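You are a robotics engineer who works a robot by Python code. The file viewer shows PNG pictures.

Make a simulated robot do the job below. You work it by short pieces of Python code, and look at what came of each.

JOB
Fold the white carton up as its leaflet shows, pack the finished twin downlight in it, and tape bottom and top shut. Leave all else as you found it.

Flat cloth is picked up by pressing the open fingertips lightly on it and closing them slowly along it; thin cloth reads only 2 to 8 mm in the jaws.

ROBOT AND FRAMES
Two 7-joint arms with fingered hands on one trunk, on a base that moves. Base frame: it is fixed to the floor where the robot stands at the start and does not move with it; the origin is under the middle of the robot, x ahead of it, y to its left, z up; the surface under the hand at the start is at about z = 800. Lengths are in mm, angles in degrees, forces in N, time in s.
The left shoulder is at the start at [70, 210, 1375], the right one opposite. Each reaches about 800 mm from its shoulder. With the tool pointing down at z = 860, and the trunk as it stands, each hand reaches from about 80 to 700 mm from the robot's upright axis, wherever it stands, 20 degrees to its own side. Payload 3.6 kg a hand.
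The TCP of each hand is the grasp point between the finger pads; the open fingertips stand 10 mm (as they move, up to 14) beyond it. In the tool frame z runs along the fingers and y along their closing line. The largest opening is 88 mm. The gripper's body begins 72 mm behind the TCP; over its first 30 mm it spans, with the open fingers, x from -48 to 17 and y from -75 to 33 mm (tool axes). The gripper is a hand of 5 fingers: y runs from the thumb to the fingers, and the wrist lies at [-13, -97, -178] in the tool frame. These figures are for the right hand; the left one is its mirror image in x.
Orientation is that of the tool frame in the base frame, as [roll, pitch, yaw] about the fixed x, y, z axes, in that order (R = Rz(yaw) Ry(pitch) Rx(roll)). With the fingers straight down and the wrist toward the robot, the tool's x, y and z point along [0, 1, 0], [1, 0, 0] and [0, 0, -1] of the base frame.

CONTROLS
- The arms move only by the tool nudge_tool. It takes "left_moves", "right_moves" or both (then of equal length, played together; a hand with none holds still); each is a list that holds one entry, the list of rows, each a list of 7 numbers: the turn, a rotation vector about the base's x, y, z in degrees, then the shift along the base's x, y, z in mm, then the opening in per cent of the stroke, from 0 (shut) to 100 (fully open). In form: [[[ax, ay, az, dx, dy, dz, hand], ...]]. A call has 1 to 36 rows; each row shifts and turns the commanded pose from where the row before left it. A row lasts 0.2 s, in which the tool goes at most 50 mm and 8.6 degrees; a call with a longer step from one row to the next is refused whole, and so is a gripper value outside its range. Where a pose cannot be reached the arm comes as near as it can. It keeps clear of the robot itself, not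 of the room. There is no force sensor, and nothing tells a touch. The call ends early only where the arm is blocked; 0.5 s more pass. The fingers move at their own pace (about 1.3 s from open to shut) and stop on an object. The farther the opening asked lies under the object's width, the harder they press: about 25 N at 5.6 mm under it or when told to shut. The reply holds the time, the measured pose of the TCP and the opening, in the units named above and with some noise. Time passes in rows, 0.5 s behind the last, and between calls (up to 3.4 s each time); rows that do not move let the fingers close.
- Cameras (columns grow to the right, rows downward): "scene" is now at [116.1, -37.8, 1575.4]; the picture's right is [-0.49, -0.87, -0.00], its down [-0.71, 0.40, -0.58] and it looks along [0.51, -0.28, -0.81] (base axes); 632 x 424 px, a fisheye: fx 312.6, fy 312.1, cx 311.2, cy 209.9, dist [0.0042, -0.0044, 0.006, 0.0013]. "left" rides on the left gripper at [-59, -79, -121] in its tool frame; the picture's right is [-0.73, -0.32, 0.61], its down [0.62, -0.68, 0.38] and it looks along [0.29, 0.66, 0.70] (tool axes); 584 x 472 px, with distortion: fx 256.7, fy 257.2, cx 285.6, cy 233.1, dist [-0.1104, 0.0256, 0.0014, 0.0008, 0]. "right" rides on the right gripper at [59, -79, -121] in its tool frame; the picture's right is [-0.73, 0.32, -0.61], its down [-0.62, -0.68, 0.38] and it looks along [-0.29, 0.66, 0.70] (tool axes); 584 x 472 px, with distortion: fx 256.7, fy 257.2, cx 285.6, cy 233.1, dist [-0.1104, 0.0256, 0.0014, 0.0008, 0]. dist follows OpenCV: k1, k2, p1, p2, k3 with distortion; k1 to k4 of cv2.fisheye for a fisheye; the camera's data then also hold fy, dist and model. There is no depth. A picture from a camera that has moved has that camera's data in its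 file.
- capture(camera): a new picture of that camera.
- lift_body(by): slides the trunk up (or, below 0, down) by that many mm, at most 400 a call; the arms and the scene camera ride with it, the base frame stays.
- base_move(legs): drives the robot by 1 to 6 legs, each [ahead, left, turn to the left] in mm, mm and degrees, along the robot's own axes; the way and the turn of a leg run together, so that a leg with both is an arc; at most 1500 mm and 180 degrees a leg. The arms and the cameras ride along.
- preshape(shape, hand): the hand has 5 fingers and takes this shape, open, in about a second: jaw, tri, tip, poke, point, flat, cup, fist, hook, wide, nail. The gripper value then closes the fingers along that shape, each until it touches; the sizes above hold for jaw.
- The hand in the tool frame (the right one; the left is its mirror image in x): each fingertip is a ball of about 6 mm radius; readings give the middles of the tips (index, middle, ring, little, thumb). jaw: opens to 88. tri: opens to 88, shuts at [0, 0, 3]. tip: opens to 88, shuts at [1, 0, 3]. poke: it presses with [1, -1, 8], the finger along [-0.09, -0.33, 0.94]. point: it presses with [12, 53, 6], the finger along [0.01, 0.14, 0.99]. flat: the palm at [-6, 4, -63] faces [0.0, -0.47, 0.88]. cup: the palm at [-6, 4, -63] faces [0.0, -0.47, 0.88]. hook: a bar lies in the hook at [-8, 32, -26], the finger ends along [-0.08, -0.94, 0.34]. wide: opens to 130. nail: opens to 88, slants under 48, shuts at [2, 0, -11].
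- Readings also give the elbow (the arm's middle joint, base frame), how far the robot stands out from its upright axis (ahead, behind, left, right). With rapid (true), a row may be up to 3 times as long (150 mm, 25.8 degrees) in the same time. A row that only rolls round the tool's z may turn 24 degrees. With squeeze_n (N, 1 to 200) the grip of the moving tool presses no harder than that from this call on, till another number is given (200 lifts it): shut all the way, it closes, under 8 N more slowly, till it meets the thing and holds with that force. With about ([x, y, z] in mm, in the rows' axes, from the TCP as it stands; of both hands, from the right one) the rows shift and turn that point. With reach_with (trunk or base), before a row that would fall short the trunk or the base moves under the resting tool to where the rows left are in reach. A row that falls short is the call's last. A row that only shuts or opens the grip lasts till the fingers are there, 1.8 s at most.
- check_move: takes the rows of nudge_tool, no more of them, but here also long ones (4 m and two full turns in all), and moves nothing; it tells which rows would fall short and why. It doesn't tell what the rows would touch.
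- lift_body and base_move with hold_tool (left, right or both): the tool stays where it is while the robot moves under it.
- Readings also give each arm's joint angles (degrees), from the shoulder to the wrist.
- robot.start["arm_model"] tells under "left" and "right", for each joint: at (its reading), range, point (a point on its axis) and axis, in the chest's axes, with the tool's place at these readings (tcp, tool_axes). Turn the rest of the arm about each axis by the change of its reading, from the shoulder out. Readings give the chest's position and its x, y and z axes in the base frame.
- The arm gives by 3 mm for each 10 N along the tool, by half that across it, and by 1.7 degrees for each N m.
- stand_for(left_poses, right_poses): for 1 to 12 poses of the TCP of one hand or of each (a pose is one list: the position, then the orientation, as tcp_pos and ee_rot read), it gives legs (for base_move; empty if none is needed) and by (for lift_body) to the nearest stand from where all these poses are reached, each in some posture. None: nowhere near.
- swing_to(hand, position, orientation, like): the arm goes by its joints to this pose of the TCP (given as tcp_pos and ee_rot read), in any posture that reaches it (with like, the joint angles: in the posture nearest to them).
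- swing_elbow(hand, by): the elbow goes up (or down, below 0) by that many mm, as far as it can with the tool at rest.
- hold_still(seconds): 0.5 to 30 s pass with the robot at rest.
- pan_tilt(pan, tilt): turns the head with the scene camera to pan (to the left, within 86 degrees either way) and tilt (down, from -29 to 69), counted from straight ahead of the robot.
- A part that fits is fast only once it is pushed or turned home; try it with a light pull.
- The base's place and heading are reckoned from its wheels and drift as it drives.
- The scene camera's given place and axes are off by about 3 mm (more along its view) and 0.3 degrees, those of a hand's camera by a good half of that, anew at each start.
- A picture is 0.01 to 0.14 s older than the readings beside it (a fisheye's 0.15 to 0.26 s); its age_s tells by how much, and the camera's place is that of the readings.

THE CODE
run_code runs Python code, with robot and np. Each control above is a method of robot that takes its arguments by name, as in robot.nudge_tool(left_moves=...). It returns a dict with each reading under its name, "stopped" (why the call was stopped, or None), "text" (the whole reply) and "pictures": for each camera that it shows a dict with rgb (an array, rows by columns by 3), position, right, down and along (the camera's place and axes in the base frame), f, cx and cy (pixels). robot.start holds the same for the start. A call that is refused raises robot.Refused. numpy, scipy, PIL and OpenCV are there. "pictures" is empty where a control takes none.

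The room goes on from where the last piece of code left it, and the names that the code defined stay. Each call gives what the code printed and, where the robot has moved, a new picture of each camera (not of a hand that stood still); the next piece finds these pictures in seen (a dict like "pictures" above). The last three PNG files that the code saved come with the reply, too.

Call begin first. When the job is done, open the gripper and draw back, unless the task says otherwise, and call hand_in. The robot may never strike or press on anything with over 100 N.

Request:
begin()

```text
The code runs in /workdir/runs/start0.
clock: 0.0
left_tcp_pos: [470.8, -60.8, 972.7]
left_ee_rot: [-179.9, -0.1, 90.1]
left_opening: 87.7
left_shape: jaw
left_fingertips: [[-5.1, 48.4, 2.3], [9.1, 50.5, 4.3], [23.8, 50.0, -0.2], [35.5, 47.6, -16.8], [-0.2, -50.7, 1.1]]
left_joint angles: [58.9, 10.1, -96.3, 92.7, 20.9, -80.9, 93.2]
left_elbow: [329.3, 235.9, 1211.9]
right_tcp_pos: [201.3, -283.1, 968.1]
right_ee_rot: [-179.9, -0.2, 90.0]
right_opening: 87.7
right_shape: jaw
right_fingertips: [[5.6, 49.8, 2.3], [-8.2, 50.3, 3.1], [-23.1, 49.8, 0.5], [-36.4, 47.7, -15.8], [0.5, -49.8, 1.3]]
right_joint angles: [-38.5, 87.3, -42.5, 142.9, -33.5, -58.5, 106.8]
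right_elbow: [66.0, -514.0, 1334.3]
trunk travel left (down, up): [-910.0, 30.0]
robot x, y, heading: [-0.4, -0.2, 0.1]
stands out: [534.0, 267.0, 291.0, 584.0]
chest position: [1.7, -1.1, 1374.6]
chest axes: [[1.0, 0.0, -0.0017], [0.0, 1.0, 0.0015], [0.0017, -0.0015, 1.0]]
head pan, tilt: [-29.2, 54.4]
at 0 s; pictures: scene, right, left
```

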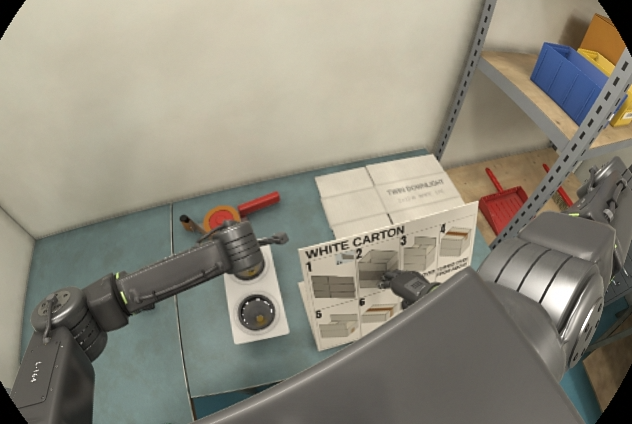

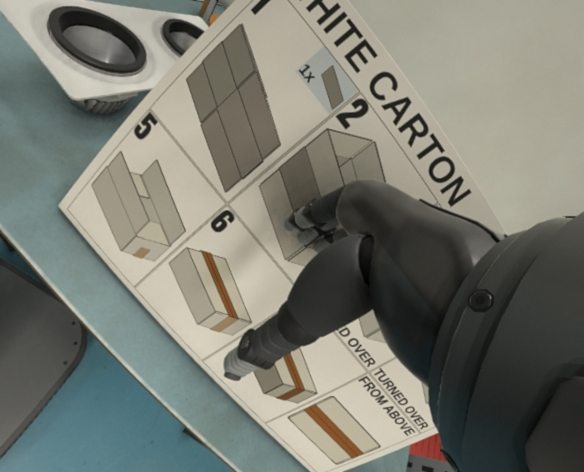

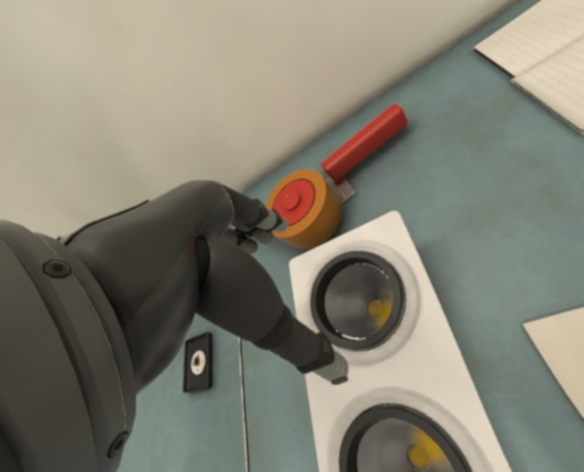

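```python
import numpy as np, cv2, os
from PIL import Image
print(robot.start.keys())
for k,v in robot.start.items():
    if k not in('pictures',): print(k, v)
for k,p in robot.start['pictures'].items():
    print(k,{a:b for a,b in p.items() if a!='rgb'})
def sv(img,name,scale=2,crop=None):
    if crop is not None:
        x0,y0,x1,y1=crop; img=img[y0:y1,x0:x1]
    Image.fromarray(cv2.resize(np.ascontiguousarray(img),None,fx=scale,fy=scale,interpolation=cv2.INTER_CUBIC)).save(name)
P=robot.start['pictures']
sv(P['scene']['rgb'],'a.png',4,(150,130,520,380))
sv(P['right']['rgb'],'b.png',2.5)
print(os.getcwd(), os.listdir('.'))
```

```text
dict_keys(['stopped', 'text', 'clock', 'left_tcp_pos', 'left_ee_rot', 'left_opening', 'left_shape', 'left_fingertips', 'left_joint angles', 'left_elbow', 'right_tcp_pos', 'right_ee_rot', 'right_opening', 'right_shape', 'right_fingertips', 'right_joint angles', 'right_elbow', 'trunk travel left (down, up)', 'robot x, y, heading', 'stands out', 'chest position', 'chest axes', 'head pan, tilt', 'pictures', 'arm_model'])
stopped None
text clock: 0.0
left_tcp_pos: [470.8, -60.8, 972.7]
left_ee_rot: [-179.9, -0.1, 90.1]
left_opening: 87.7
left_shape: jaw
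left_fingertips: [[-5.1, 48.4, 2.3], [9.1, 50.5, 4.3], [23.8, 50.0, -0.2], [35.5, 47.6, -16.8], [-0.2, -50.7, 1.1]]
left_joint angles: [58.9, 10.1, -96.3, 92.7, 20.9, -80.9, 93.2]
left_elbow: [329.3, 235.9, 1211.9]
right_tcp_pos: [201.3, -283.1, 968.1]
right_ee_rot: [-179.9, -0.2, 90.0]
right_opening: 87.7
right_shape: jaw
right_fingertips: [[5.6, 49.8, 2.3], [-8.2, 50.3, 3.1], [-23.1, 49.8, 0.5], [-36.4, 47.7, -15.8], [0.5, -49.8, 1.3]]
right_joint angles: [-38.5, 87.3, -42.5, 142.9, -33.5, -58.5, 106.8]
right_elbow: [66.0, -514.0, 1334.3]
trunk travel left (down, up): [-910.0, 30.0]
robot x, y, heading: [-0.4, -0.2, 0.1]
stands out: [534.0, 267.0, 291.0, 584.0]
chest position: [1.7, -1.1, 1374.6]
chest axes: [[1.0, 0.0, -0.0017], [0.0, 1.0, 0.0015], [0.0017, -0.0015, 1.0]]
head pan, tilt: [-29.2, 54.4]
clock 0.0
left_tcp_pos [470.8, -60.8, 972.7]
left_ee_rot [-179.9, -0.1, 90.1]
left_opening 87.7
left_shape jaw
left_fingertips [[-5.1, 48.4, 2.3], [9.1, 50.5, 4.3], [23.8, 50.0, -0.2], [35.5, 47.6, -16.8], [-0.2, -50.7, 1.1]]
left_joint angles [58.9, 10.1, -96.3, 92.7, 20.9, -80.9, 93.2]
left_elbow [329.3, 235.9, 1211.9]
right_tcp_pos [201.3, -283.1, 968.1]
right_ee_rot [-179.9, -0.2, 90.0]
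right_opening 87.7
right_shape jaw
right_fingertips [[5.6, 49.8, 2.3], [-8.2, 50.3, 3.1], [-23.1, 49.8, 0.5], [-36.4, 47.7, -15.8], [0.5, -49.8, 1.3]]
right_joint angles [-38.5, 87.3, -42.5, 142.9, -33.5, -58.5, 106.8]
right_elbow [66.0, -514.0, 1334.3]
trunk travel left (down, up) [-910.0, 30.0]
robot x, y, heading [-0.4, -0.2, 0.1]
stands out [534.0, 267.0, 291.0, 584.0]
chest position [1.7, -1.1, 1374.6]
chest axes [[1.0, 0.0, -0.0017], [0.0, 1.0, 0.0015], [0.0017, -0.0015, 1.0]]
head pan, tilt [-29.2, 54.4]
arm_model {'left': {'at': [58.92, 10.12, -96.29, 92.73, 20.93, -80.89, 93.17], 'range': [[-66.0, 170.0], [-23.0, 147.0], [-147.0, 147.0], [2.0, 144.0], [-164.0, 164.0], [-81.0, 81.0], [-172.0, 172.0]], 'point': [[67.6, 144.4, 0.1], [67.6, 212.3, 0.0], [145.3, 228.4, -46.7], [329.3, 237.5, -160.9], [358.9, 149.3, -190.6], [369.4, -45.9, -221.9], [402.6, -45.9, -265.8]], 'axis': [[0.0, -1.0, 0.0015], [0.5147, 0.0012, 0.8574], [-0.844, -0.175, 0.5069], [-0.5281, 0.1067, -0.8424], [-0.0531, 0.986, 0.1582], [-0.796, 0.0539, -0.6028], [-0.6037, 0.0003, 0.7972]], 'slides': [False, False, False, False, False, False, False], 'tcp': [466.7, -58.6, -399.5], 'tool_axes': [[-0.001, 1.0, -0.0011], [1.0, 0.001, 0.0024], [0.0024, -0.0011, -1.0]]}, 'right': {'at': [-38.5, 87.27, -42.5, 142.91, -33.47, -58.51, 106.77], 'range': [[-66.0, 170.0], [-23.0, 147.0], [-147.0, 147.0], [2.0, 144.0], [-164.0, 164.0], [-81.0, 81.0], [-172.0, 172.0]], 'point': [[67.6, -140.4, 0.5], [67.6, -208.3, 0.6], [64.9, -300.2, -2.7], [63.2, -513.8, -39.2], [77.4, -454.7, -115.5], [101.0, -293.2, -227.7], [134.2, -293.3, -271.5]], 'axis': [[0.0, -1.0, 0.0015], [-0.7837, 0.0009, 0.6212], [-0.0296, -0.9989, -0.0359], [0.9869, -0.0349, 0.1574], [0.1192, 0.8154, -0.5665], [0.7633, 0.2895, 0.5775], [0.6037, -0.0015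, -0.7972]], 'slides': [False, False, False, False, False, False, False], 'tcp': [198.3, -280.9, -405.3], 'tool_axes': [[0.0001, 1.0, -0.0018], [1.0, 0.0, 0.0023], [0.0023, -0.0018, -1.0]]}}
scene {'position': array([ 116.1,  -37.8, 1575.4]), 'right': array([-4.878e-01, -8.730e-01, -4.000e-04]), 'down': array([-0.7111,  0.3977, -0.5798]), 'along': array([ 0.5063, -0.2825, -0.8148]), 'f': 312.6, 'cx': 311.2, 'cy': 209.9, 'fy': 312.1, 'dist': array([ 0.0042, -0.0044,  0.006 ,  0.0013]), 'model': 'fisheye', 'age_s': 0.237}
right {'position': array([ 123.2, -226.2, 1087.8]), 'right': array([ 0.3239, -0.7265,  0.606 ]), 'down': array([-0.683 , -0.6228, -0.3816]), 'along': array([ 0.6547, -0.2903, -0.698 ]), 'f': 256.7, 'cx': 285.6, 'cy': 233.1, 'fy': 257.2, 'dist': array([-0.1104,  0.0256,  0.0014,  0.0008,  0.    ]), 'model': 'radial', 'age_s': 0.101}
left {'position': array([ 391.5, -120.8, 1095.4]), 'right': array([-0.3233, -0.7253, -0.6078]), 'down': array([-0.6819,  0.6239, -0.3818]), 'along': array([ 0.6562,  0.291 , -0.6963]), 'f': 256.7, 'cx': 285.6, 'cy': 233.1, 'fy': 257.2, 'dist': array([-0.1104,  0.0256,  0.0014,  0.0008,  0.    ]), 'model': 'radial', 'age_s': 0.099}
/workdir/runs/start0 ['now.json', '.link', '.new', 'a.png', '.mark', '.shown', 'printed.txt', 'pics', 'b.png']
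at 0 s; pictures: a.png, b.png
```

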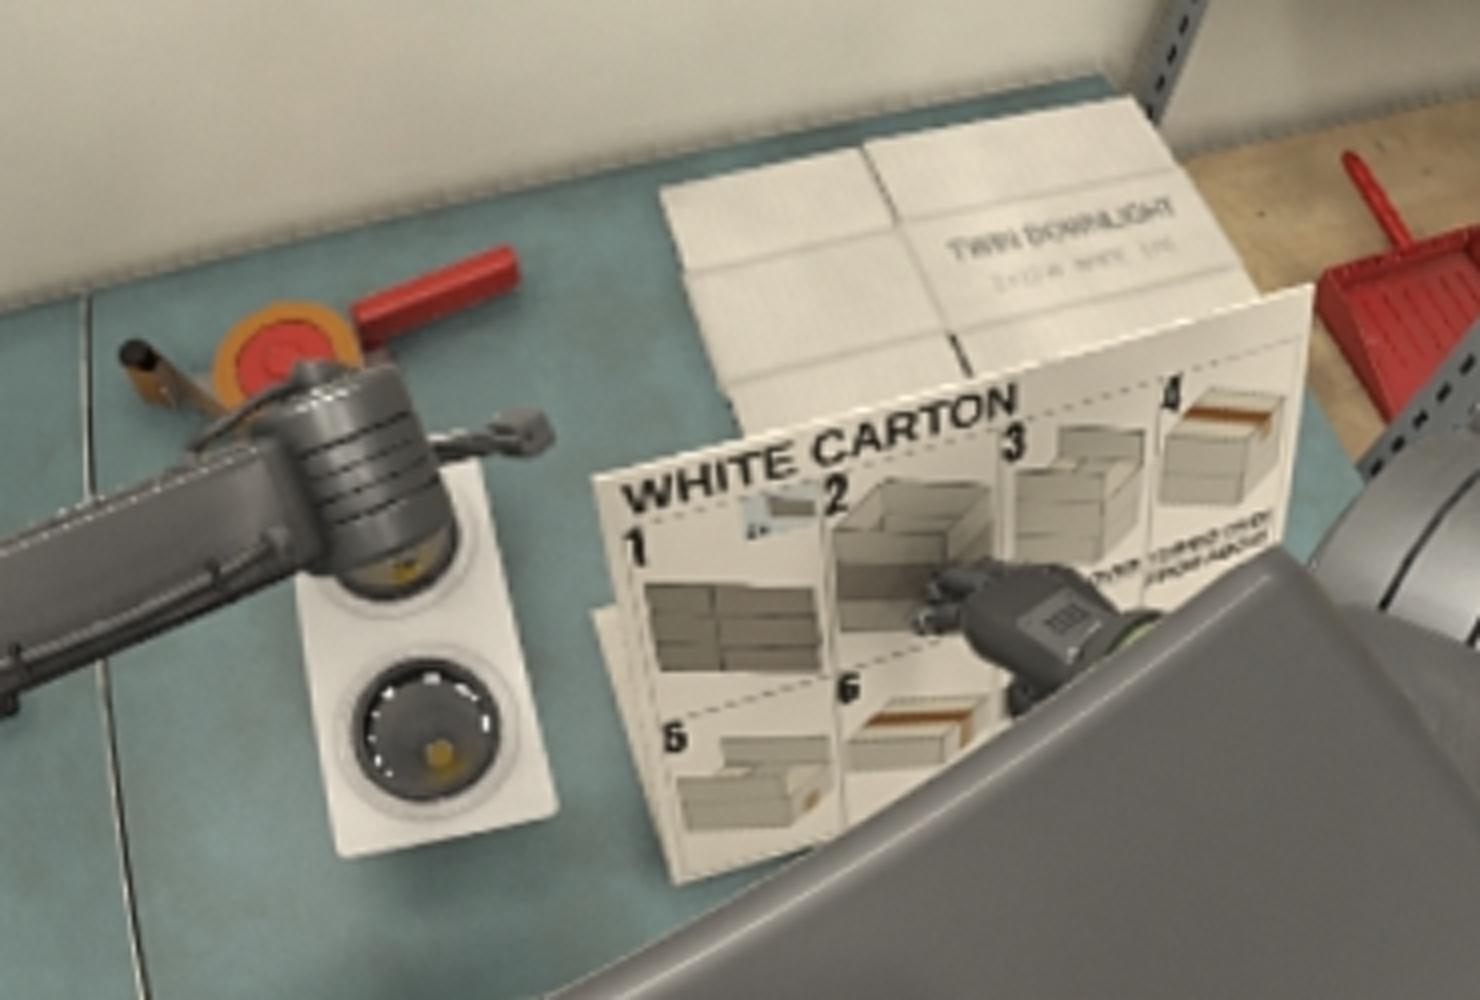

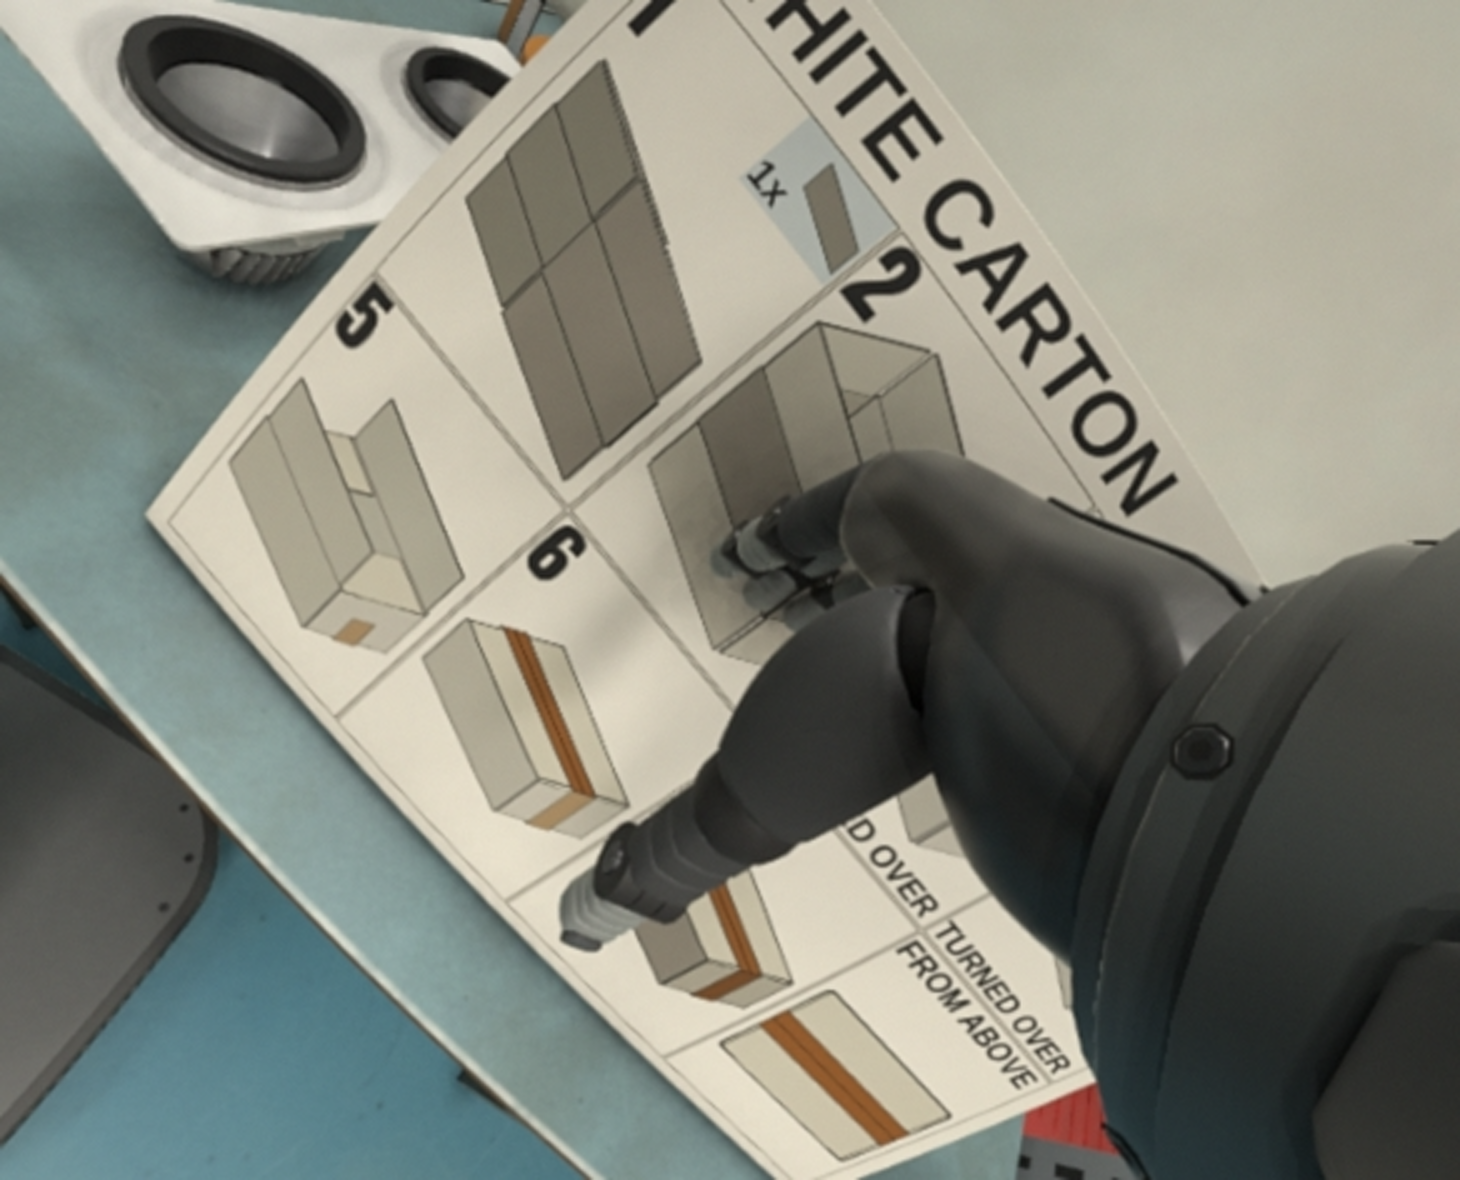

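```python
import time
helpers = r'''
import numpy as np, cv2
from PIL import Image
from scipy.spatial.transform import Rotation as Rot
np.set_printoptions(precision=2,suppress=True,linewidth=160)
S={'r':None}
def A(*a): return np.array(a,float)
def upd(r):
    S['r']=r
    if r.get('stopped'): print('STOPPED:',r['stopped'])
    return r
def sv(img,name,scale=2,crop=None):
    if crop is not None:
        x0,y0,x1,y1=crop; img=img[y0:y1,x0:x1]
    Image.fromarray(cv2.resize(np.ascontiguousarray(img),None,fx=scale,fy=scale,interpolation=cv2.INTER_CUBIC)).save(name)
def camR(p):
    R=np.array([p['right'],p['down'],p['along']],float)
    u,s,vt=np.linalg.svd(R); return u@vt
def Kof(p): return np.array([[p['f'],0,p['cx']],[0,p['fy'],p['cy']],[0,0,1.]])
def proj(p,X):
    X=np.asarray(X,float).reshape(-1,3)
    c=(X-np.asarray(p['position']))@camR(p).T
    d=np.asarray(p['dist'],float)
    if p['model']=='fisheye':
        r=np.hypot(c[:,0],c[:,1]); th=np.arctan2(r,c[:,2])
        td=th*(1+d[0]*th**2+d[1]*th**4+d[2]*th**6+d[3]*th**8)
        x=c[:,0]/np.maximum(r,1e-9)*td; y=c[:,1]/np.maximum(r,1e-9)*td
    else:
        z=np.maximum(c[:,2],1e-3)
        a=c[:,0]/z;b=c[:,1]/z;r2=a*a+b*b
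        k=1+d[0]*r2+d[1]*r2**2+d[4]*r2**3
        x=a*k+2*d[2]*a*b+d[3]*(r2+2*a*a); y=b*k+d[2]*(r2+2*b*b)+2*d[3]*a*b
    return np.stack([x*p['f']+p['cx'],y*p['fy']+p['cy']],1)
def ray(p,uv):
    uv=np.asarray(uv,float).reshape(-1,2); d=np.asarray(p['dist'],float)
    x=(uv[:,0]-p['cx'])/p['f']; y=(uv[:,1]-p['cy'])/p['fy']
    if p['model']=='fisheye':
        td=np.hypot(x,y); th=td.copy()
        for i in range(20): th=td/(1+d[0]*th**2+d[1]*th**4+d[2]*th**6+d[3]*th**8)
        s=np.sin(th)/np.maximum(td,1e-9); c=np.stack([x*s,y*s,np.cos(th)],1)
    else:
        a=x.copy();b=y.copy()
        for i in range(40):
            r2=a*a+b*b;k=1+d[0]*r2+d[1]*r2**2+d[4]*r2**3
            a,b=(x-2*d[2]*a*b-d[3]*(r2+2*a*a))/k,(y-d[2]*(r2+2*b*b)-2*d[3]*a*b)/k
        c=np.stack([a,b,np.ones_like(a)],1); c/=np.linalg.norm(c,axis=1)[:,None]
    return c@camR(p)
def onz(p,uv,z):
    d=ray(p,uv); o=np.asarray(p['position'],float)
    X=o+d*((z-o[2])/d[:,2])[:,None]
    return X[0] if len(X)==1 else X
def onplane(p,uv,pt,n):
    d=ray(p,uv); o=np.asarray(p['position'],float); n=np.asarray(n,float)
    X=o+d*(((np.asarray(pt)-o)@n)/(d@n))[:,None]
    return X[0] if len(X)==1 else X
def tri(*obs):
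    M=np.zeros((3,3));b=np.zeros(3);L=[]
    for p,uv in obs:
        d=ray(p,uv)[0];o=np.asarray(p['position'],float);Q=np.eye(3)-np.outer(d,d);M+=Q;b+=Q@o;L.append((Q,o))
    X=np.linalg.solve(M,b)
    return X,np.array([np.linalg.norm(Q@(X-o)) for Q,o in L])
def warp(p,o,ex,ey,w,h):
    j,i=np.meshgrid(np.arange(w),np.arange(h))
    X=np.asarray(o,float)+j[...,None]*np.asarray(ex,float)+i[...,None]*np.asarray(ey,float)
    uv=proj(p,X.reshape(-1,3)).reshape(h,w,2).astype(np.float32)
    return cv2.remap(p['rgb'],uv[...,0],uv[...,1],cv2.INTER_CUBIC)
def top(p,z,xr,yr,s=1.5,name=None,grid=50):
    w=int((yr[1]-yr[0])*s);h=int((xr[1]-xr[0])*s)
    im=warp(p,[xr[1],yr[1],z],[0,-1/s,0],[-1/s,0,0],w,h).copy()
    if grid:
        ov=im.copy()
        for x in range(int(np.ceil(xr[0]/grid))*grid,int(xr[1])+1,grid):
            v=int(round((xr[1]-x)*s));cv2.line(ov,(0,v),(w,v),(255,255,0),1);cv2.putText(im,str(x),(2,v-2),0,0.45,(255,0,0),1);cv2.putText(ov,str(x),(2,v-2),0,0.45,(255,0,0),1)
        for y in range(int(np.ceil(yr[0]/grid))*grid,int(yr[1])+1,grid):
            u=int(round((yr[1]-y)*s));cv2.line(ov,(u,0),(u,h),(255,255,0),1);cv2.putText(im,str(y),(u+2,12),0,0.45,(255,0,0),1);cv2.putText(ov,str(y),(u+2,12),0,0.45,(255,0,0),1)
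        im=cv2.addWeighted(im,0.7,ov,0.3,0)
    if name: Image.fromarray(im).save(name)
    return im
def zoom(p,name,crop=None,scale=3,pts=None,lines=None,grid=20):
    img=p['rgb']
    if crop is None: crop=(0,0,img.shape[1],img.shape[0])
    x0,y0,x1,y1=crop
    im=cv2.resize(np.ascontiguousarray(img[y0:y1,x0:x1]),None,fx=scale,fy=scale,interpolation=cv2.INTER_CUBIC)
    f=lambda uv:(int(round((uv[0]-x0+.5)*scale-.5)),int(round((uv[1]-y0+.5)*scale-.5)))
    if grid:
        for u in range(int(np.ceil(x0/grid))*grid,x1,grid):
            a=f((u,y0));cv2.line(im,(a[0],0),(a[0],8),(255,0,0),1);cv2.putText(im,str(u),(a[0]-12,22),0,0.4,(255,0,0),1)
            for v in range(int(np.ceil(y0/grid))*grid,y1,grid):
                cv2.circle(im,f((u,v)),1,(255,0,255),-1)
        for v in range(int(np.ceil(y0/grid))*grid,y1,grid):
            a=f((x0,v));cv2.line(im,(0,a[1]),(8,a[1]),(255,0,0),1);cv2.putText(im,str(v),(10,a[1]+4),0,0.4,(255,0,0),1)
    if pts is not None:
        for uv in proj(p,pts): cv2.circle(im,f(uv),4,(0,255,0),1)
    if lines is not None:
        for a,b in lines:
            q=proj(p,np.linspace(a,b,12))
            for i in range(11): cv2.line(im,f(q[i]),f(q[i+1]),(0,255,0),1)
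    if name: Image.fromarray(im).save(name)
    return im
def pos(h): return np.array(S['r'][h+'_tcp_pos'],float)
def rot(h): return Rot.from_euler('xyz',S['r'][h+'_ee_rot'],degrees=True).as_matrix()
def eul(R): return Rot.from_matrix(R).as_euler('xyz',degrees=True)
def RV(*v): return Rot.from_rotvec(np.array(v,float).ravel(),degrees=True).as_matrix()
def Rzy(z,y):
    z=np.array(z,float);z/=np.linalg.norm(z);y=np.array(y,float);y=y-z*(y@z);y/=np.linalg.norm(y)
    return np.stack([np.cross(y,z),y,z],1)
DOWN=Rzy([0,0,-1],[1,0,0])
def st():
    r=S['r']
    for h in('left','right'):
        print(h,pos(h),np.array(r[h+'_ee_rot']),'open',r[h+'_opening'],r[h+'_shape'],'q',np.round(r[h+'_joint angles']).astype(int),'elb',np.round(r[h+'_elbow']))
    print('base',r['robot x, y, heading'],'chest',r['chest position'],'t',r['clock'])
def cap(c):
    r=robot.capture(camera=c); upd(r); return r['pictures'][c]
'''
open('helpers.py','w').write(helpers)
exec(helpers)
upd(robot.start)
P0=robot.start['pictures']
top(P0['scene'],800,(100,800),(-800,500),1.1,'a.png')
```

```text
at 0 s; pictures: a.png
```

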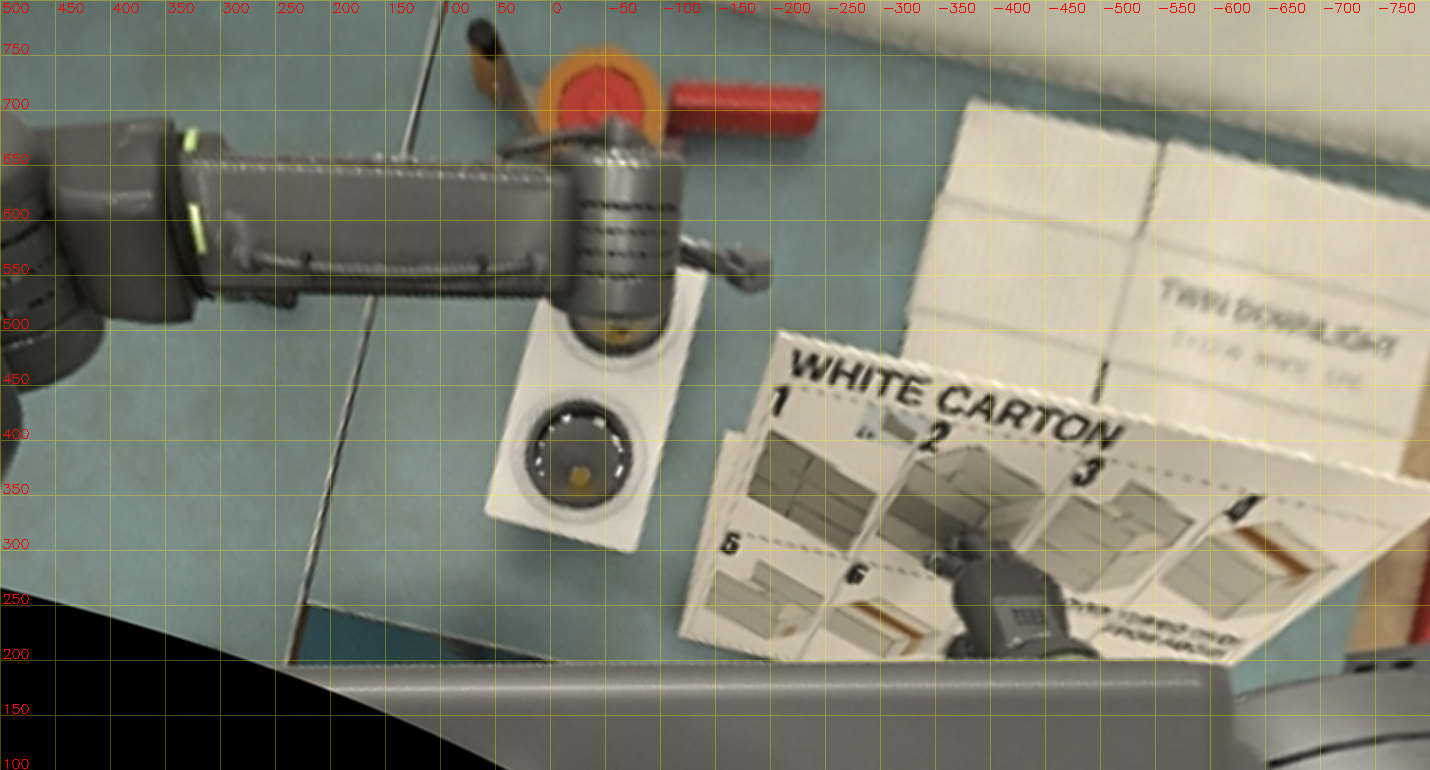

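```python
h2=r'''
G={'left':100.,'right':100.}
CMD={}
def cmdpose(h):
    return pos(h),rot(h)
def mkrows(p0,R0,p1,R1,g,step=30,astep=6,n=None):
    d=np.asarray(p1,float)-p0; rv=Rot.from_matrix(R1@R0.T).as_rotvec(degrees=True)
    if n is None: n=int(max(1,np.ceil(np.linalg.norm(d)/step),np.ceil(np.linalg.norm(rv)/astep)))
    return [[*map(float,rv/n),*map(float,d/n),float(g)] for i in range(n)]
def path_rows(h,wps,step=30,astep=6):
    p,R=cmdpose(h); rows=[]
    for w in wps:
        p1=p if w[0] is None else np.asarray(w[0],float); R1=R if (len(w)<2 or w[1] is None) else w[1]
        g=G[h] if (len(w)<3 or w[2] is None) else w[2]
        rows+=mkrows(p,R,p1,R1,g,step,astep); p,R=p1,R1
    return rows
def send(L=None,Rr=None,**kw):
    n=len(L if L is not None else Rr); r=None
    for i in range(0,n,36):
        a={}
        if L is not None: a['left_moves']=[L[i:i+36]]
        if Rr is not None: a['right_moves']=[Rr[i:i+36]]
        r=upd(robot.nudge_tool(**a,**kw))
        if L is not None: G['left']=L[i:i+36][-1][6]
        if Rr is not None: G['right']=Rr[i:i+36][-1][6]
        if r.get('stopped'): break
    return r
def sendh(h,rows,**kw):
    return send(L=rows,**kw) if h=='left' else send(Rr=rows,**kw)
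def go(h,p=None,R=None,g=None,step=30,astep=6,**kw):
    rows=path_rows(h,[(p,R,g)],step,astep); r=sendh(h,rows,**kw)
    if p is not None:
        e=pos(h)-np.asarray(p)
        if np.linalg.norm(e)>3: print(h,'pos err',e)
    if R is not None:
        e=Rot.from_matrix(rot(h)@R.T).as_rotvec(degrees=True)
        if np.linalg.norm(e)>1.5: print(h,'rot err',e)
    return r
def mv(h,d,g=None,step=30,**kw):
    return sendh(h,mkrows(A(0,0,0),np.eye(3),d,np.eye(3),G[h] if g is None else g,step),**kw)
def grip(h,g,**kw):
    return sendh(h,[[0,0,0,0,0,0,float(g)]],**kw)
def chk(h,wps,show=True):
    p,R=cmdpose(h); rows=[]
    for w in wps:
        p1=p if w[0] is None else np.asarray(w[0],float); R1=R if (len(w)<2 or w[1] is None) else w[1]
        rows+=mkrows(p,R,p1,R1,G[h],n=1); p,R=p1,R1
    r=robot.check_move(**{h+'_moves':[rows]})
    if show: print(r['text'])
    return r
'''
open('h2.py','w').write(h2); exec(h2)
r=chk('right',[(pos('right')+A(-40,0,40),None),(pos('right')+A(-40,-80,130),None)])
print(r.keys())
r=chk('left',[(pos('left')+A(0,100,80),None),(pos('left')+A(-50,400,100),None)])
```

```text
right hand would fall short: row 1, 2 (row 1: joint 4 at its end (1 is at the shoulder); short by 49.0 mm and 0.0 degrees; no clear posture reaches the last pose from here; it does with the base 71.0 mm ahead and 71.0 to the left; it does with the tool turned by [21.0, 21.0, 0.0] degrees about the base axes; with reach_with the robot looks for a place from which the rows are in reach)
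right fingertips at the last pose, as now bent (base frame): [[210.0, -358.0, 1096.0], [211.0, -372.0, 1095.0], [211.0, -386.0, 1098.0], [209.0, -399.0, 1114.0], [111.0, -363.0, 1097.0]]
dict_keys(['stopped', 'text', 'right hand would fall short', 'right fingertips at the last pose, as now bent (base frame)', 'pictures'])
every row is in reach
left fingertips at the last pose, as now bent (base frame): [[468.0, 335.0, 1072.0], [469.0, 349.0, 1071.0], [469.0, 363.0, 1074.0], [467.0, 376.0, 1090.0], [369.0, 340.0, 1073.0]]
at 0 s; pictures: scene
```

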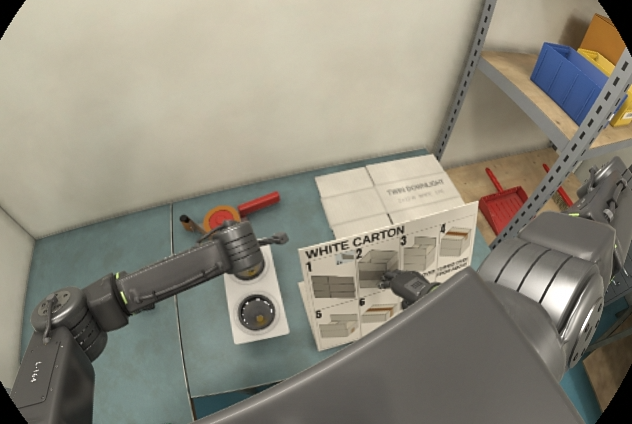

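```python
ims=[];V0=[]
for pan,tilt in [(-80,40),(-45,30),(0,30),(45,40),(85,40),(10,55)]:
    r=upd(robot.pan_tilt(pan=pan,tilt=tilt)); p=cap('scene'); ims.append(p['rgb']);V0.append(p)
Image.fromarray(np.vstack([np.hstack(ims[0:2]),np.hstack(ims[2:4]),np.hstack(ims[4:6])])).save('a.png')
```

```text
at 9 s; pictures: scene, a.png
```

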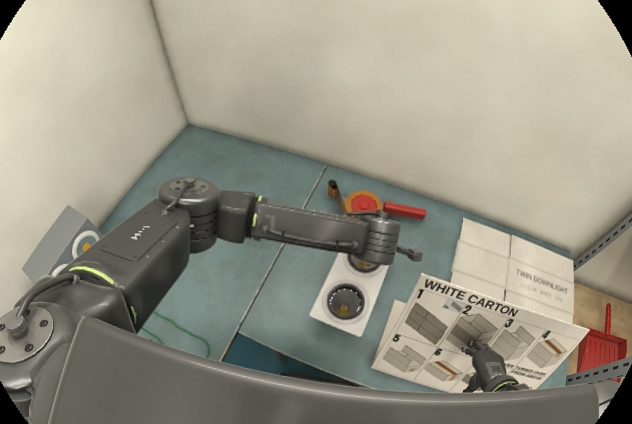

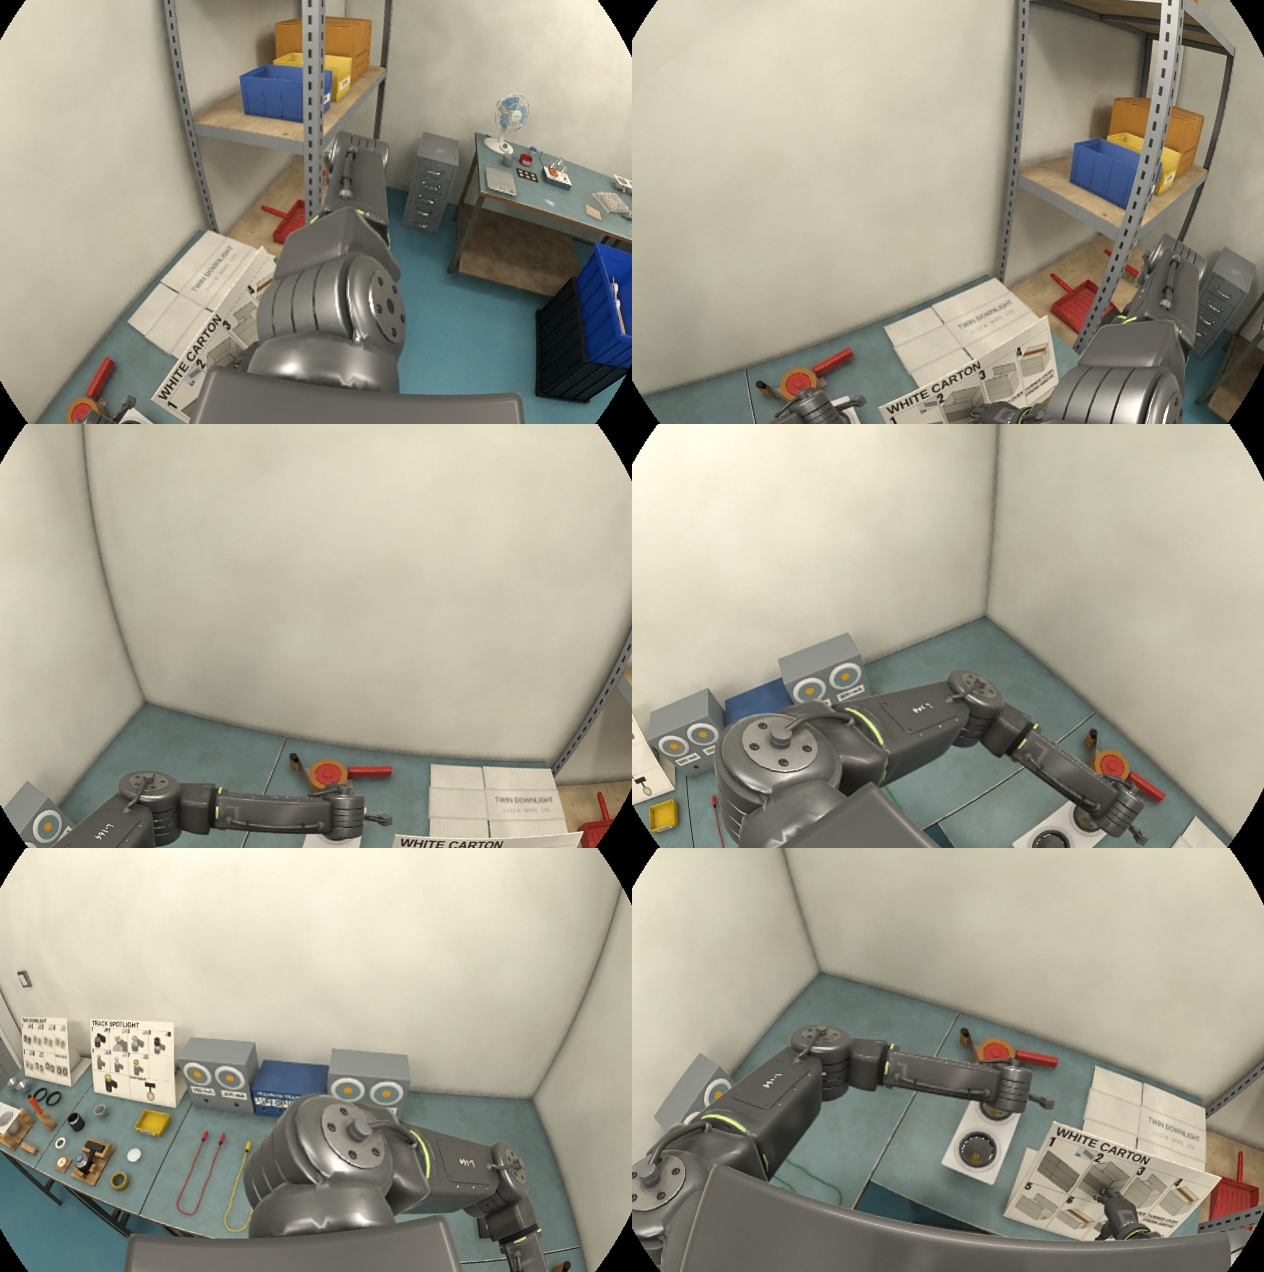

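```python
go('left',pos('left')+A(0,60,80))
go('left',pos('left')+A(-30,330,10))
r=upd(robot.base_move(legs=[[-180,0,0]]))
upd(robot.pan_tilt(pan=-15,tilt=48))
s1=cap('scene'); st()
zoom(s1,'a.png',(120,100,560,380),3.3)
top(s1,800,(100,900),(-800,600),1.05,'b.png')
```

```text
Traceback (most recent call last):
  File "code5", line 2, in <module>
    go('left',pos('left')+A(0,60,80))
              ~~~^^^^^^^^
KeyError: 'left_tcp_pos'
at 9 s; pictures: none, as the robot has not moved
```

```python
def upd(r):
    if S['r'] is None: S['r']={}
    S['r']=dict(S['r']); S['r'].update({k:v for k,v in r.items() if k!='pictures'})
    if r.get('stopped'): print('STOPPED:',r['stopped'])
    return r
S['r']=None; upd(robot.start); upd(robot.hold_still(seconds=0.5))
go('left',pos('left')+A(0,60,80))
go('left',pos('left')+A(-30,330,10))
r=upd(robot.base_move(legs=[[-180,0,0]]))
upd(robot.pan_tilt(pan=-15,tilt=48))
s1=cap('scene'); st()
zoom(s1,'a.png',(120,100,560,380),3.3)
top(s1,800,(100,900),(-800,600),1.05,'b.png')
```

```text
left [ 259.9  332.5 1063.4] [-179.9   -0.1   90.1] open 87.7 jaw q [  95   83 -123  125   37  -46   67] elb [ -48.  513. 1362.]
right [  22.9 -279.9  967.9] [-179.9   -0.2   90.1] open 87.7 jaw q [-34  88 -46 143 -33 -59 107] elb [-109. -516. 1334.]
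base [-179.2, 5.3, 0.3] chest [-177.8, 1.9, 1373.1] t 19.1
at 19 s; pictures: scene, right, left, a.png, b.png
```

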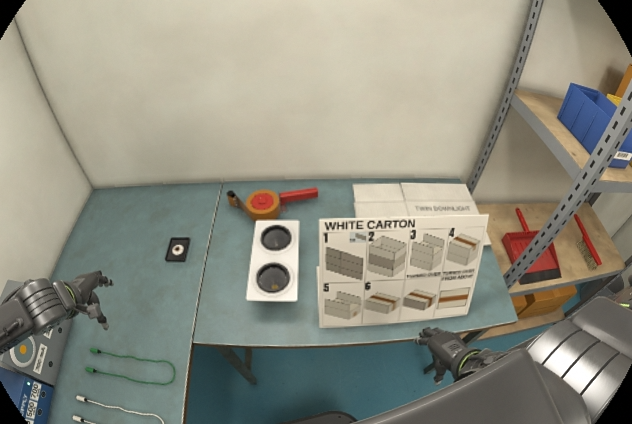

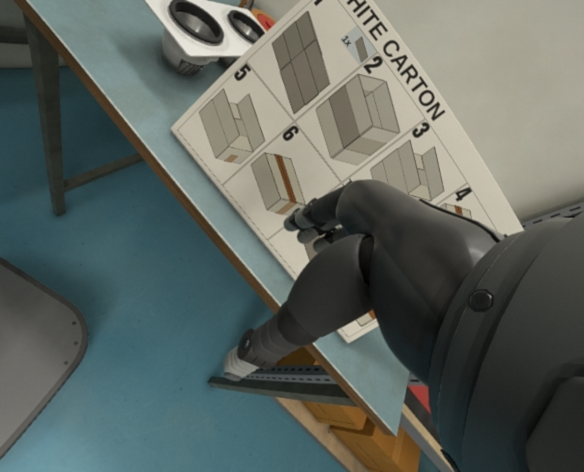

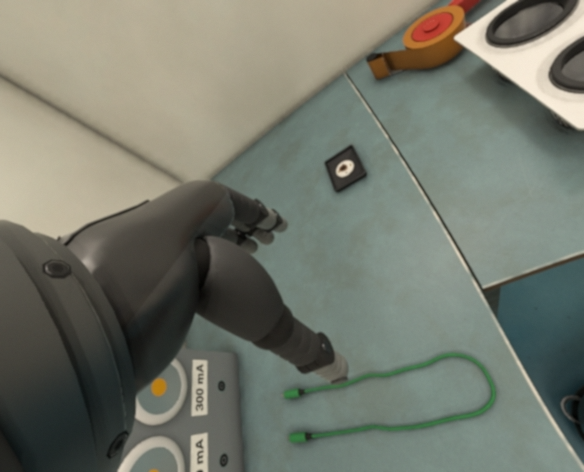

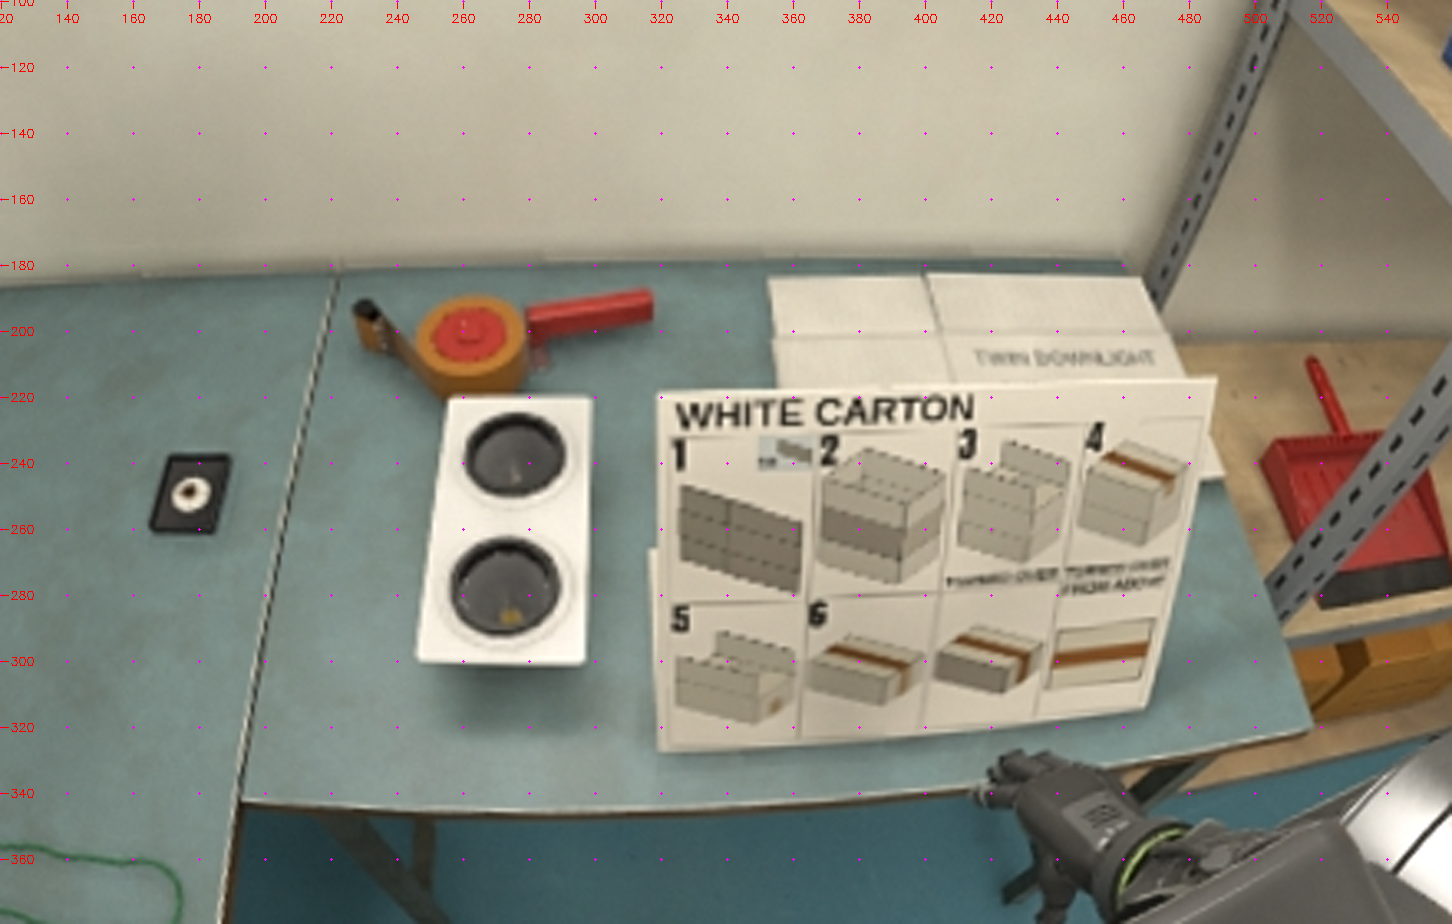

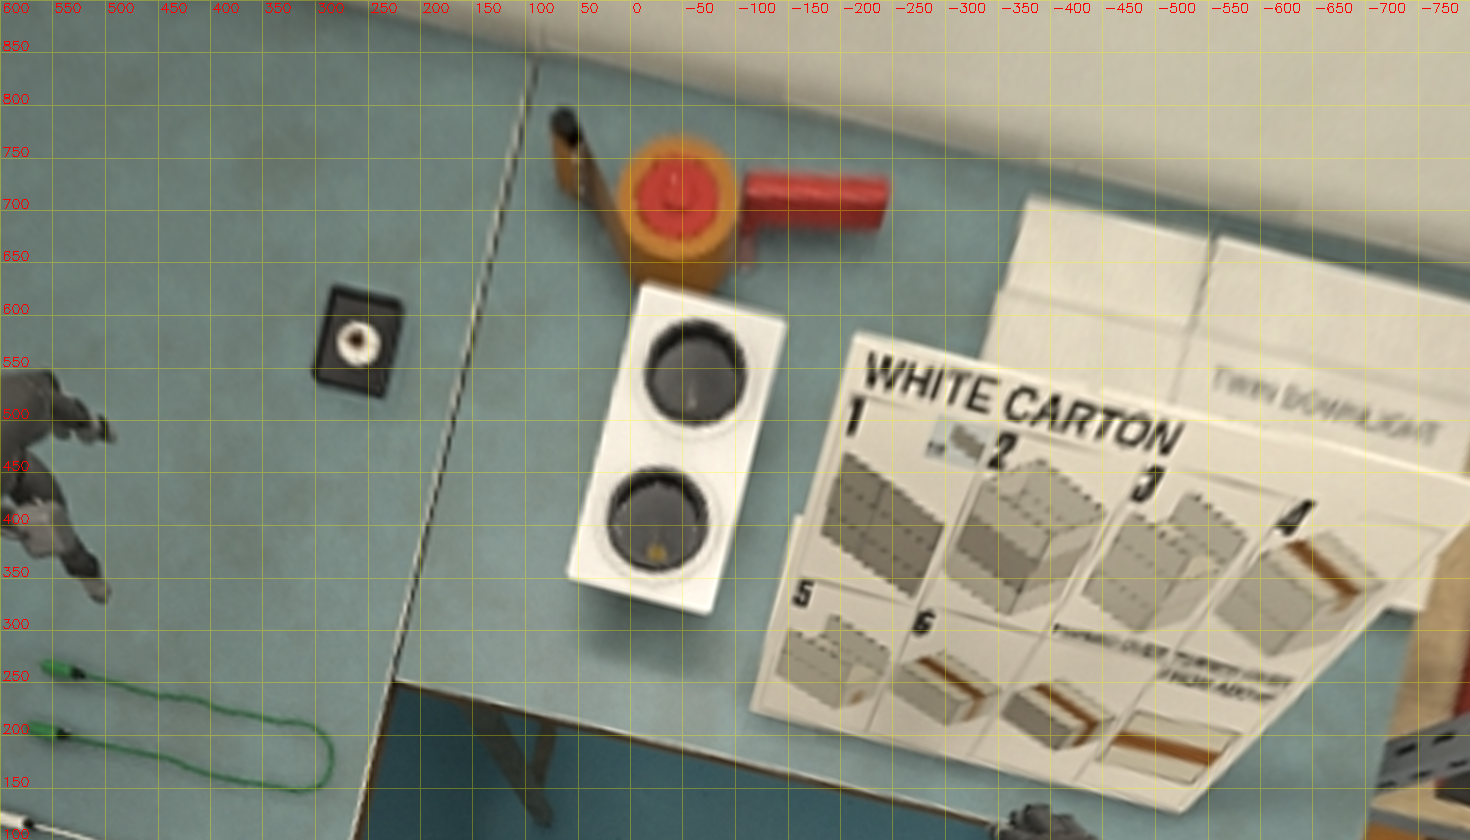

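```python
s0=P0['scene']
z0=lambda u,v:((u+.5)/4-.5+150,(v+.5)/4-.5+130)
z1=lambda u,v:((u+.5)/3.3-.5+120,(v+.5)/3.3-.5+100)
for n,a,b in [('leafTL',(595,475),(657,393)),('leafTR',(1312,285),(1217,378)),('leafBL',(677,884),(660,751)),('leaf foot L',(593,610),(649,549)),
  ('light FL',(340,857),(416,661)),('light FR',(558,812),(586,664)),('carton BL',(660,187),(768,279)),('carton BR',(1133,97),(1141,277)),('carton slot',(862,146),(927,274)),('gun roller',(137,351),(365,306)),('handle end',(512,250),(650,291))]:
    print(n,*tri((s0,z0(*a)),(s1,z1(*b))))
```

```text
leafTL [ 369.29 -149.91 1063.19] [1.78 1.78]
leafTR [ 271.5  -557.47 1063.69] [0.08 0.08]
leafBL [ 220.99 -115.66  807.06] [1.47 1.47]
leaf foot L [ 408.92 -158.92  801.37] [1.6 1.6]
light FL [313.96  52.48 869.5 ] [1.65 1.65]
light FR [281.61 -72.29 869.29] [0.47 0.47]
carton BL [ 711.18 -380.94  799.84] [2.04 2.04]
carton BR [ 590.83 -815.6   816.1 ] [0.53 0.53]
carton slot [ 656.31 -547.82  818.19] [0.73 0.73]
gun roller [714.4   53.02 865.79] [1.81 1.81]
handle end [ 662.73 -229.23  862.9 ] [0.96 0.96]
at 19 s; pictures: none, as the robot has not moved
```

```python
TH=-13.5
RT=RV(0,0,TH)   # table axes in base
def T(*p): return RT@np.array(p,float).ravel()
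def iT(p): return np.asarray(p,float)@RT
LTL=A(369.29,-149.91,1063.19);LTR=A(271.5,-557.47,1063.69);LBL=A(220.99,-115.66,807.06)
ex=(LTR-LTL)/np.linalg.norm(LTR-LTL);ey=(LBL-LTL)/np.linalg.norm(LBL-LTL)
r1=seen['right']
Image.fromarray(warp(r1,LTL-10*ex-10*ey,ex/3,ey/3,1320,960)).save('a.png')
chk('right',[(pos('right')+A(30,-150,20),None),(pos('right')+A(40,-190,60),None)])
for n,p in dict(TL=LTL,TR=LTR,BL=LBL,tabFL=(252,225,800),cartonBL=(711,-381,800),cartonBR=(590,-815,800)).items(): print(n,iT(p))
```

```text
every row is in reach
right fingertips at the last pose, as now bent (base frame): [[110.0, -465.0, 1026.0], [111.0, -479.0, 1025.0], [111.0, -493.0, 1028.0], [109.0, -506.0, 1044.0], [11.0, -471.0, 1027.0]]
TL [ 394.08  -59.56 1063.19]
TR [ 394.14 -478.69 1063.69]
BL [241.88 -60.88 807.06]
tabFL [192.51 277.61 800.  ]
cartonBL [ 780.3  -204.49  800.  ]
cartonBR [ 763.96 -654.75  800.  ]
at 19 s; pictures: scene, a.png
```

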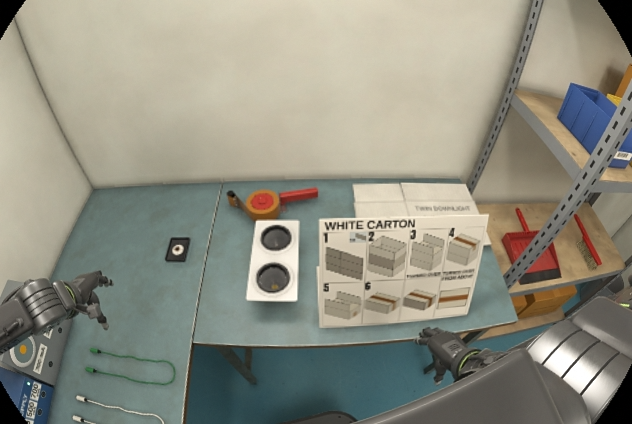

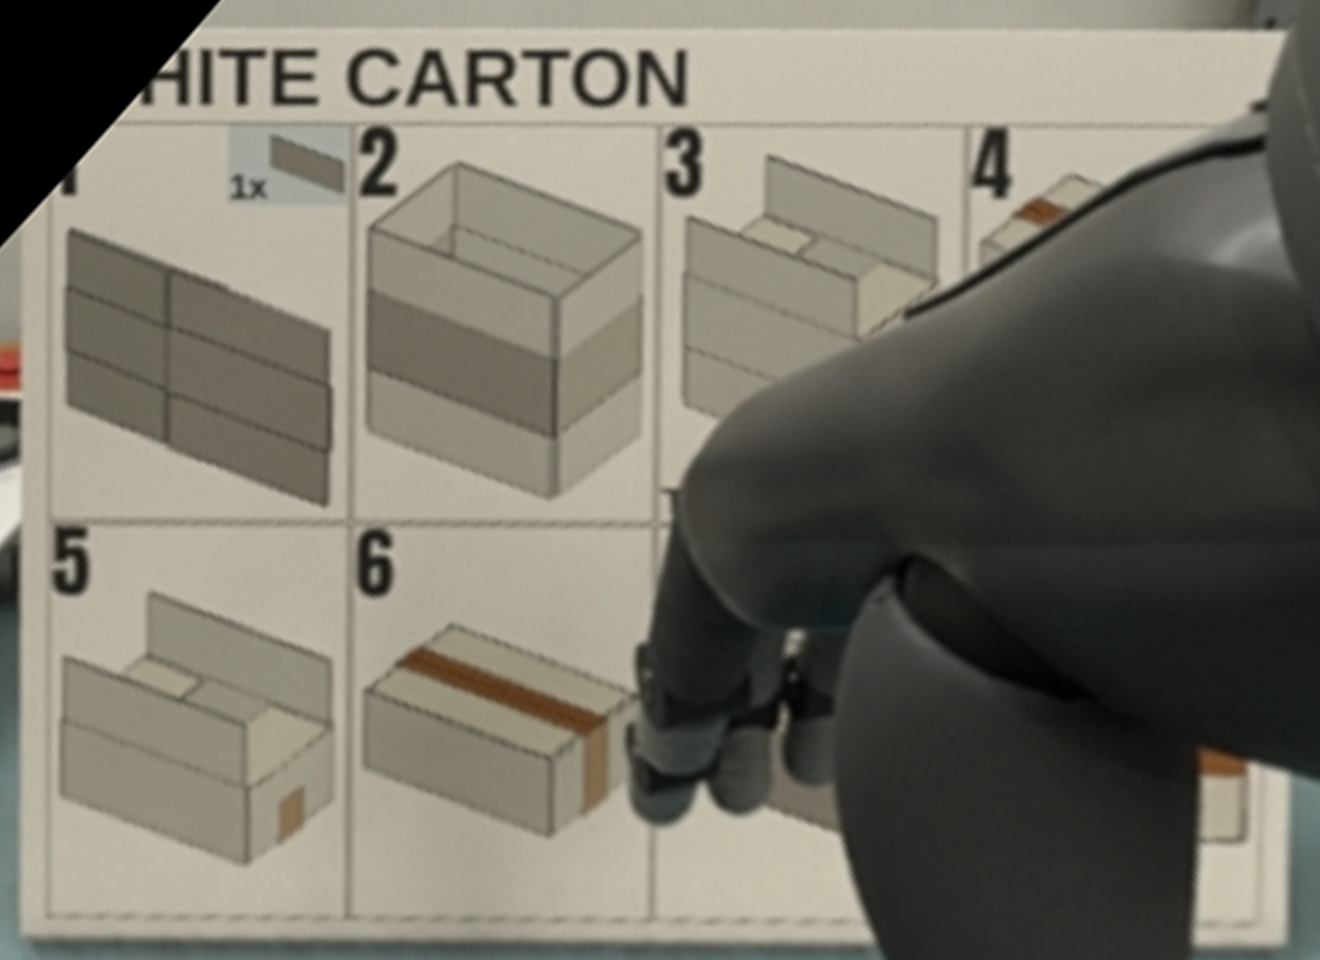

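```python
go('right',pos('right')+A(40,-190,50))
r2=cap('right'); st()
Image.fromarray(warp(r2,LTL-10*ex-10*ey,ex/3,ey/3,1320,960)).save('a.png')
```

```text
left [ 259.7  332.1 1063.7] [-179.9   -0.1   90.1] open 87.7 jaw q [  95   82 -123  125   37  -46   67] elb [ -45.  514. 1367.]
right [  61.3 -468.3 1018.4] [-179.9   -0.2   90.1] open 87.7 jaw q [-22 120 -63 124 -68 -36 169] elb [ -51. -486. 1489.]
base [-179.2, 5.3, 0.3] chest [-178.0, 1.2, 1372.6] t 21.5
at 22 s; pictures: scene, right, a.png
```

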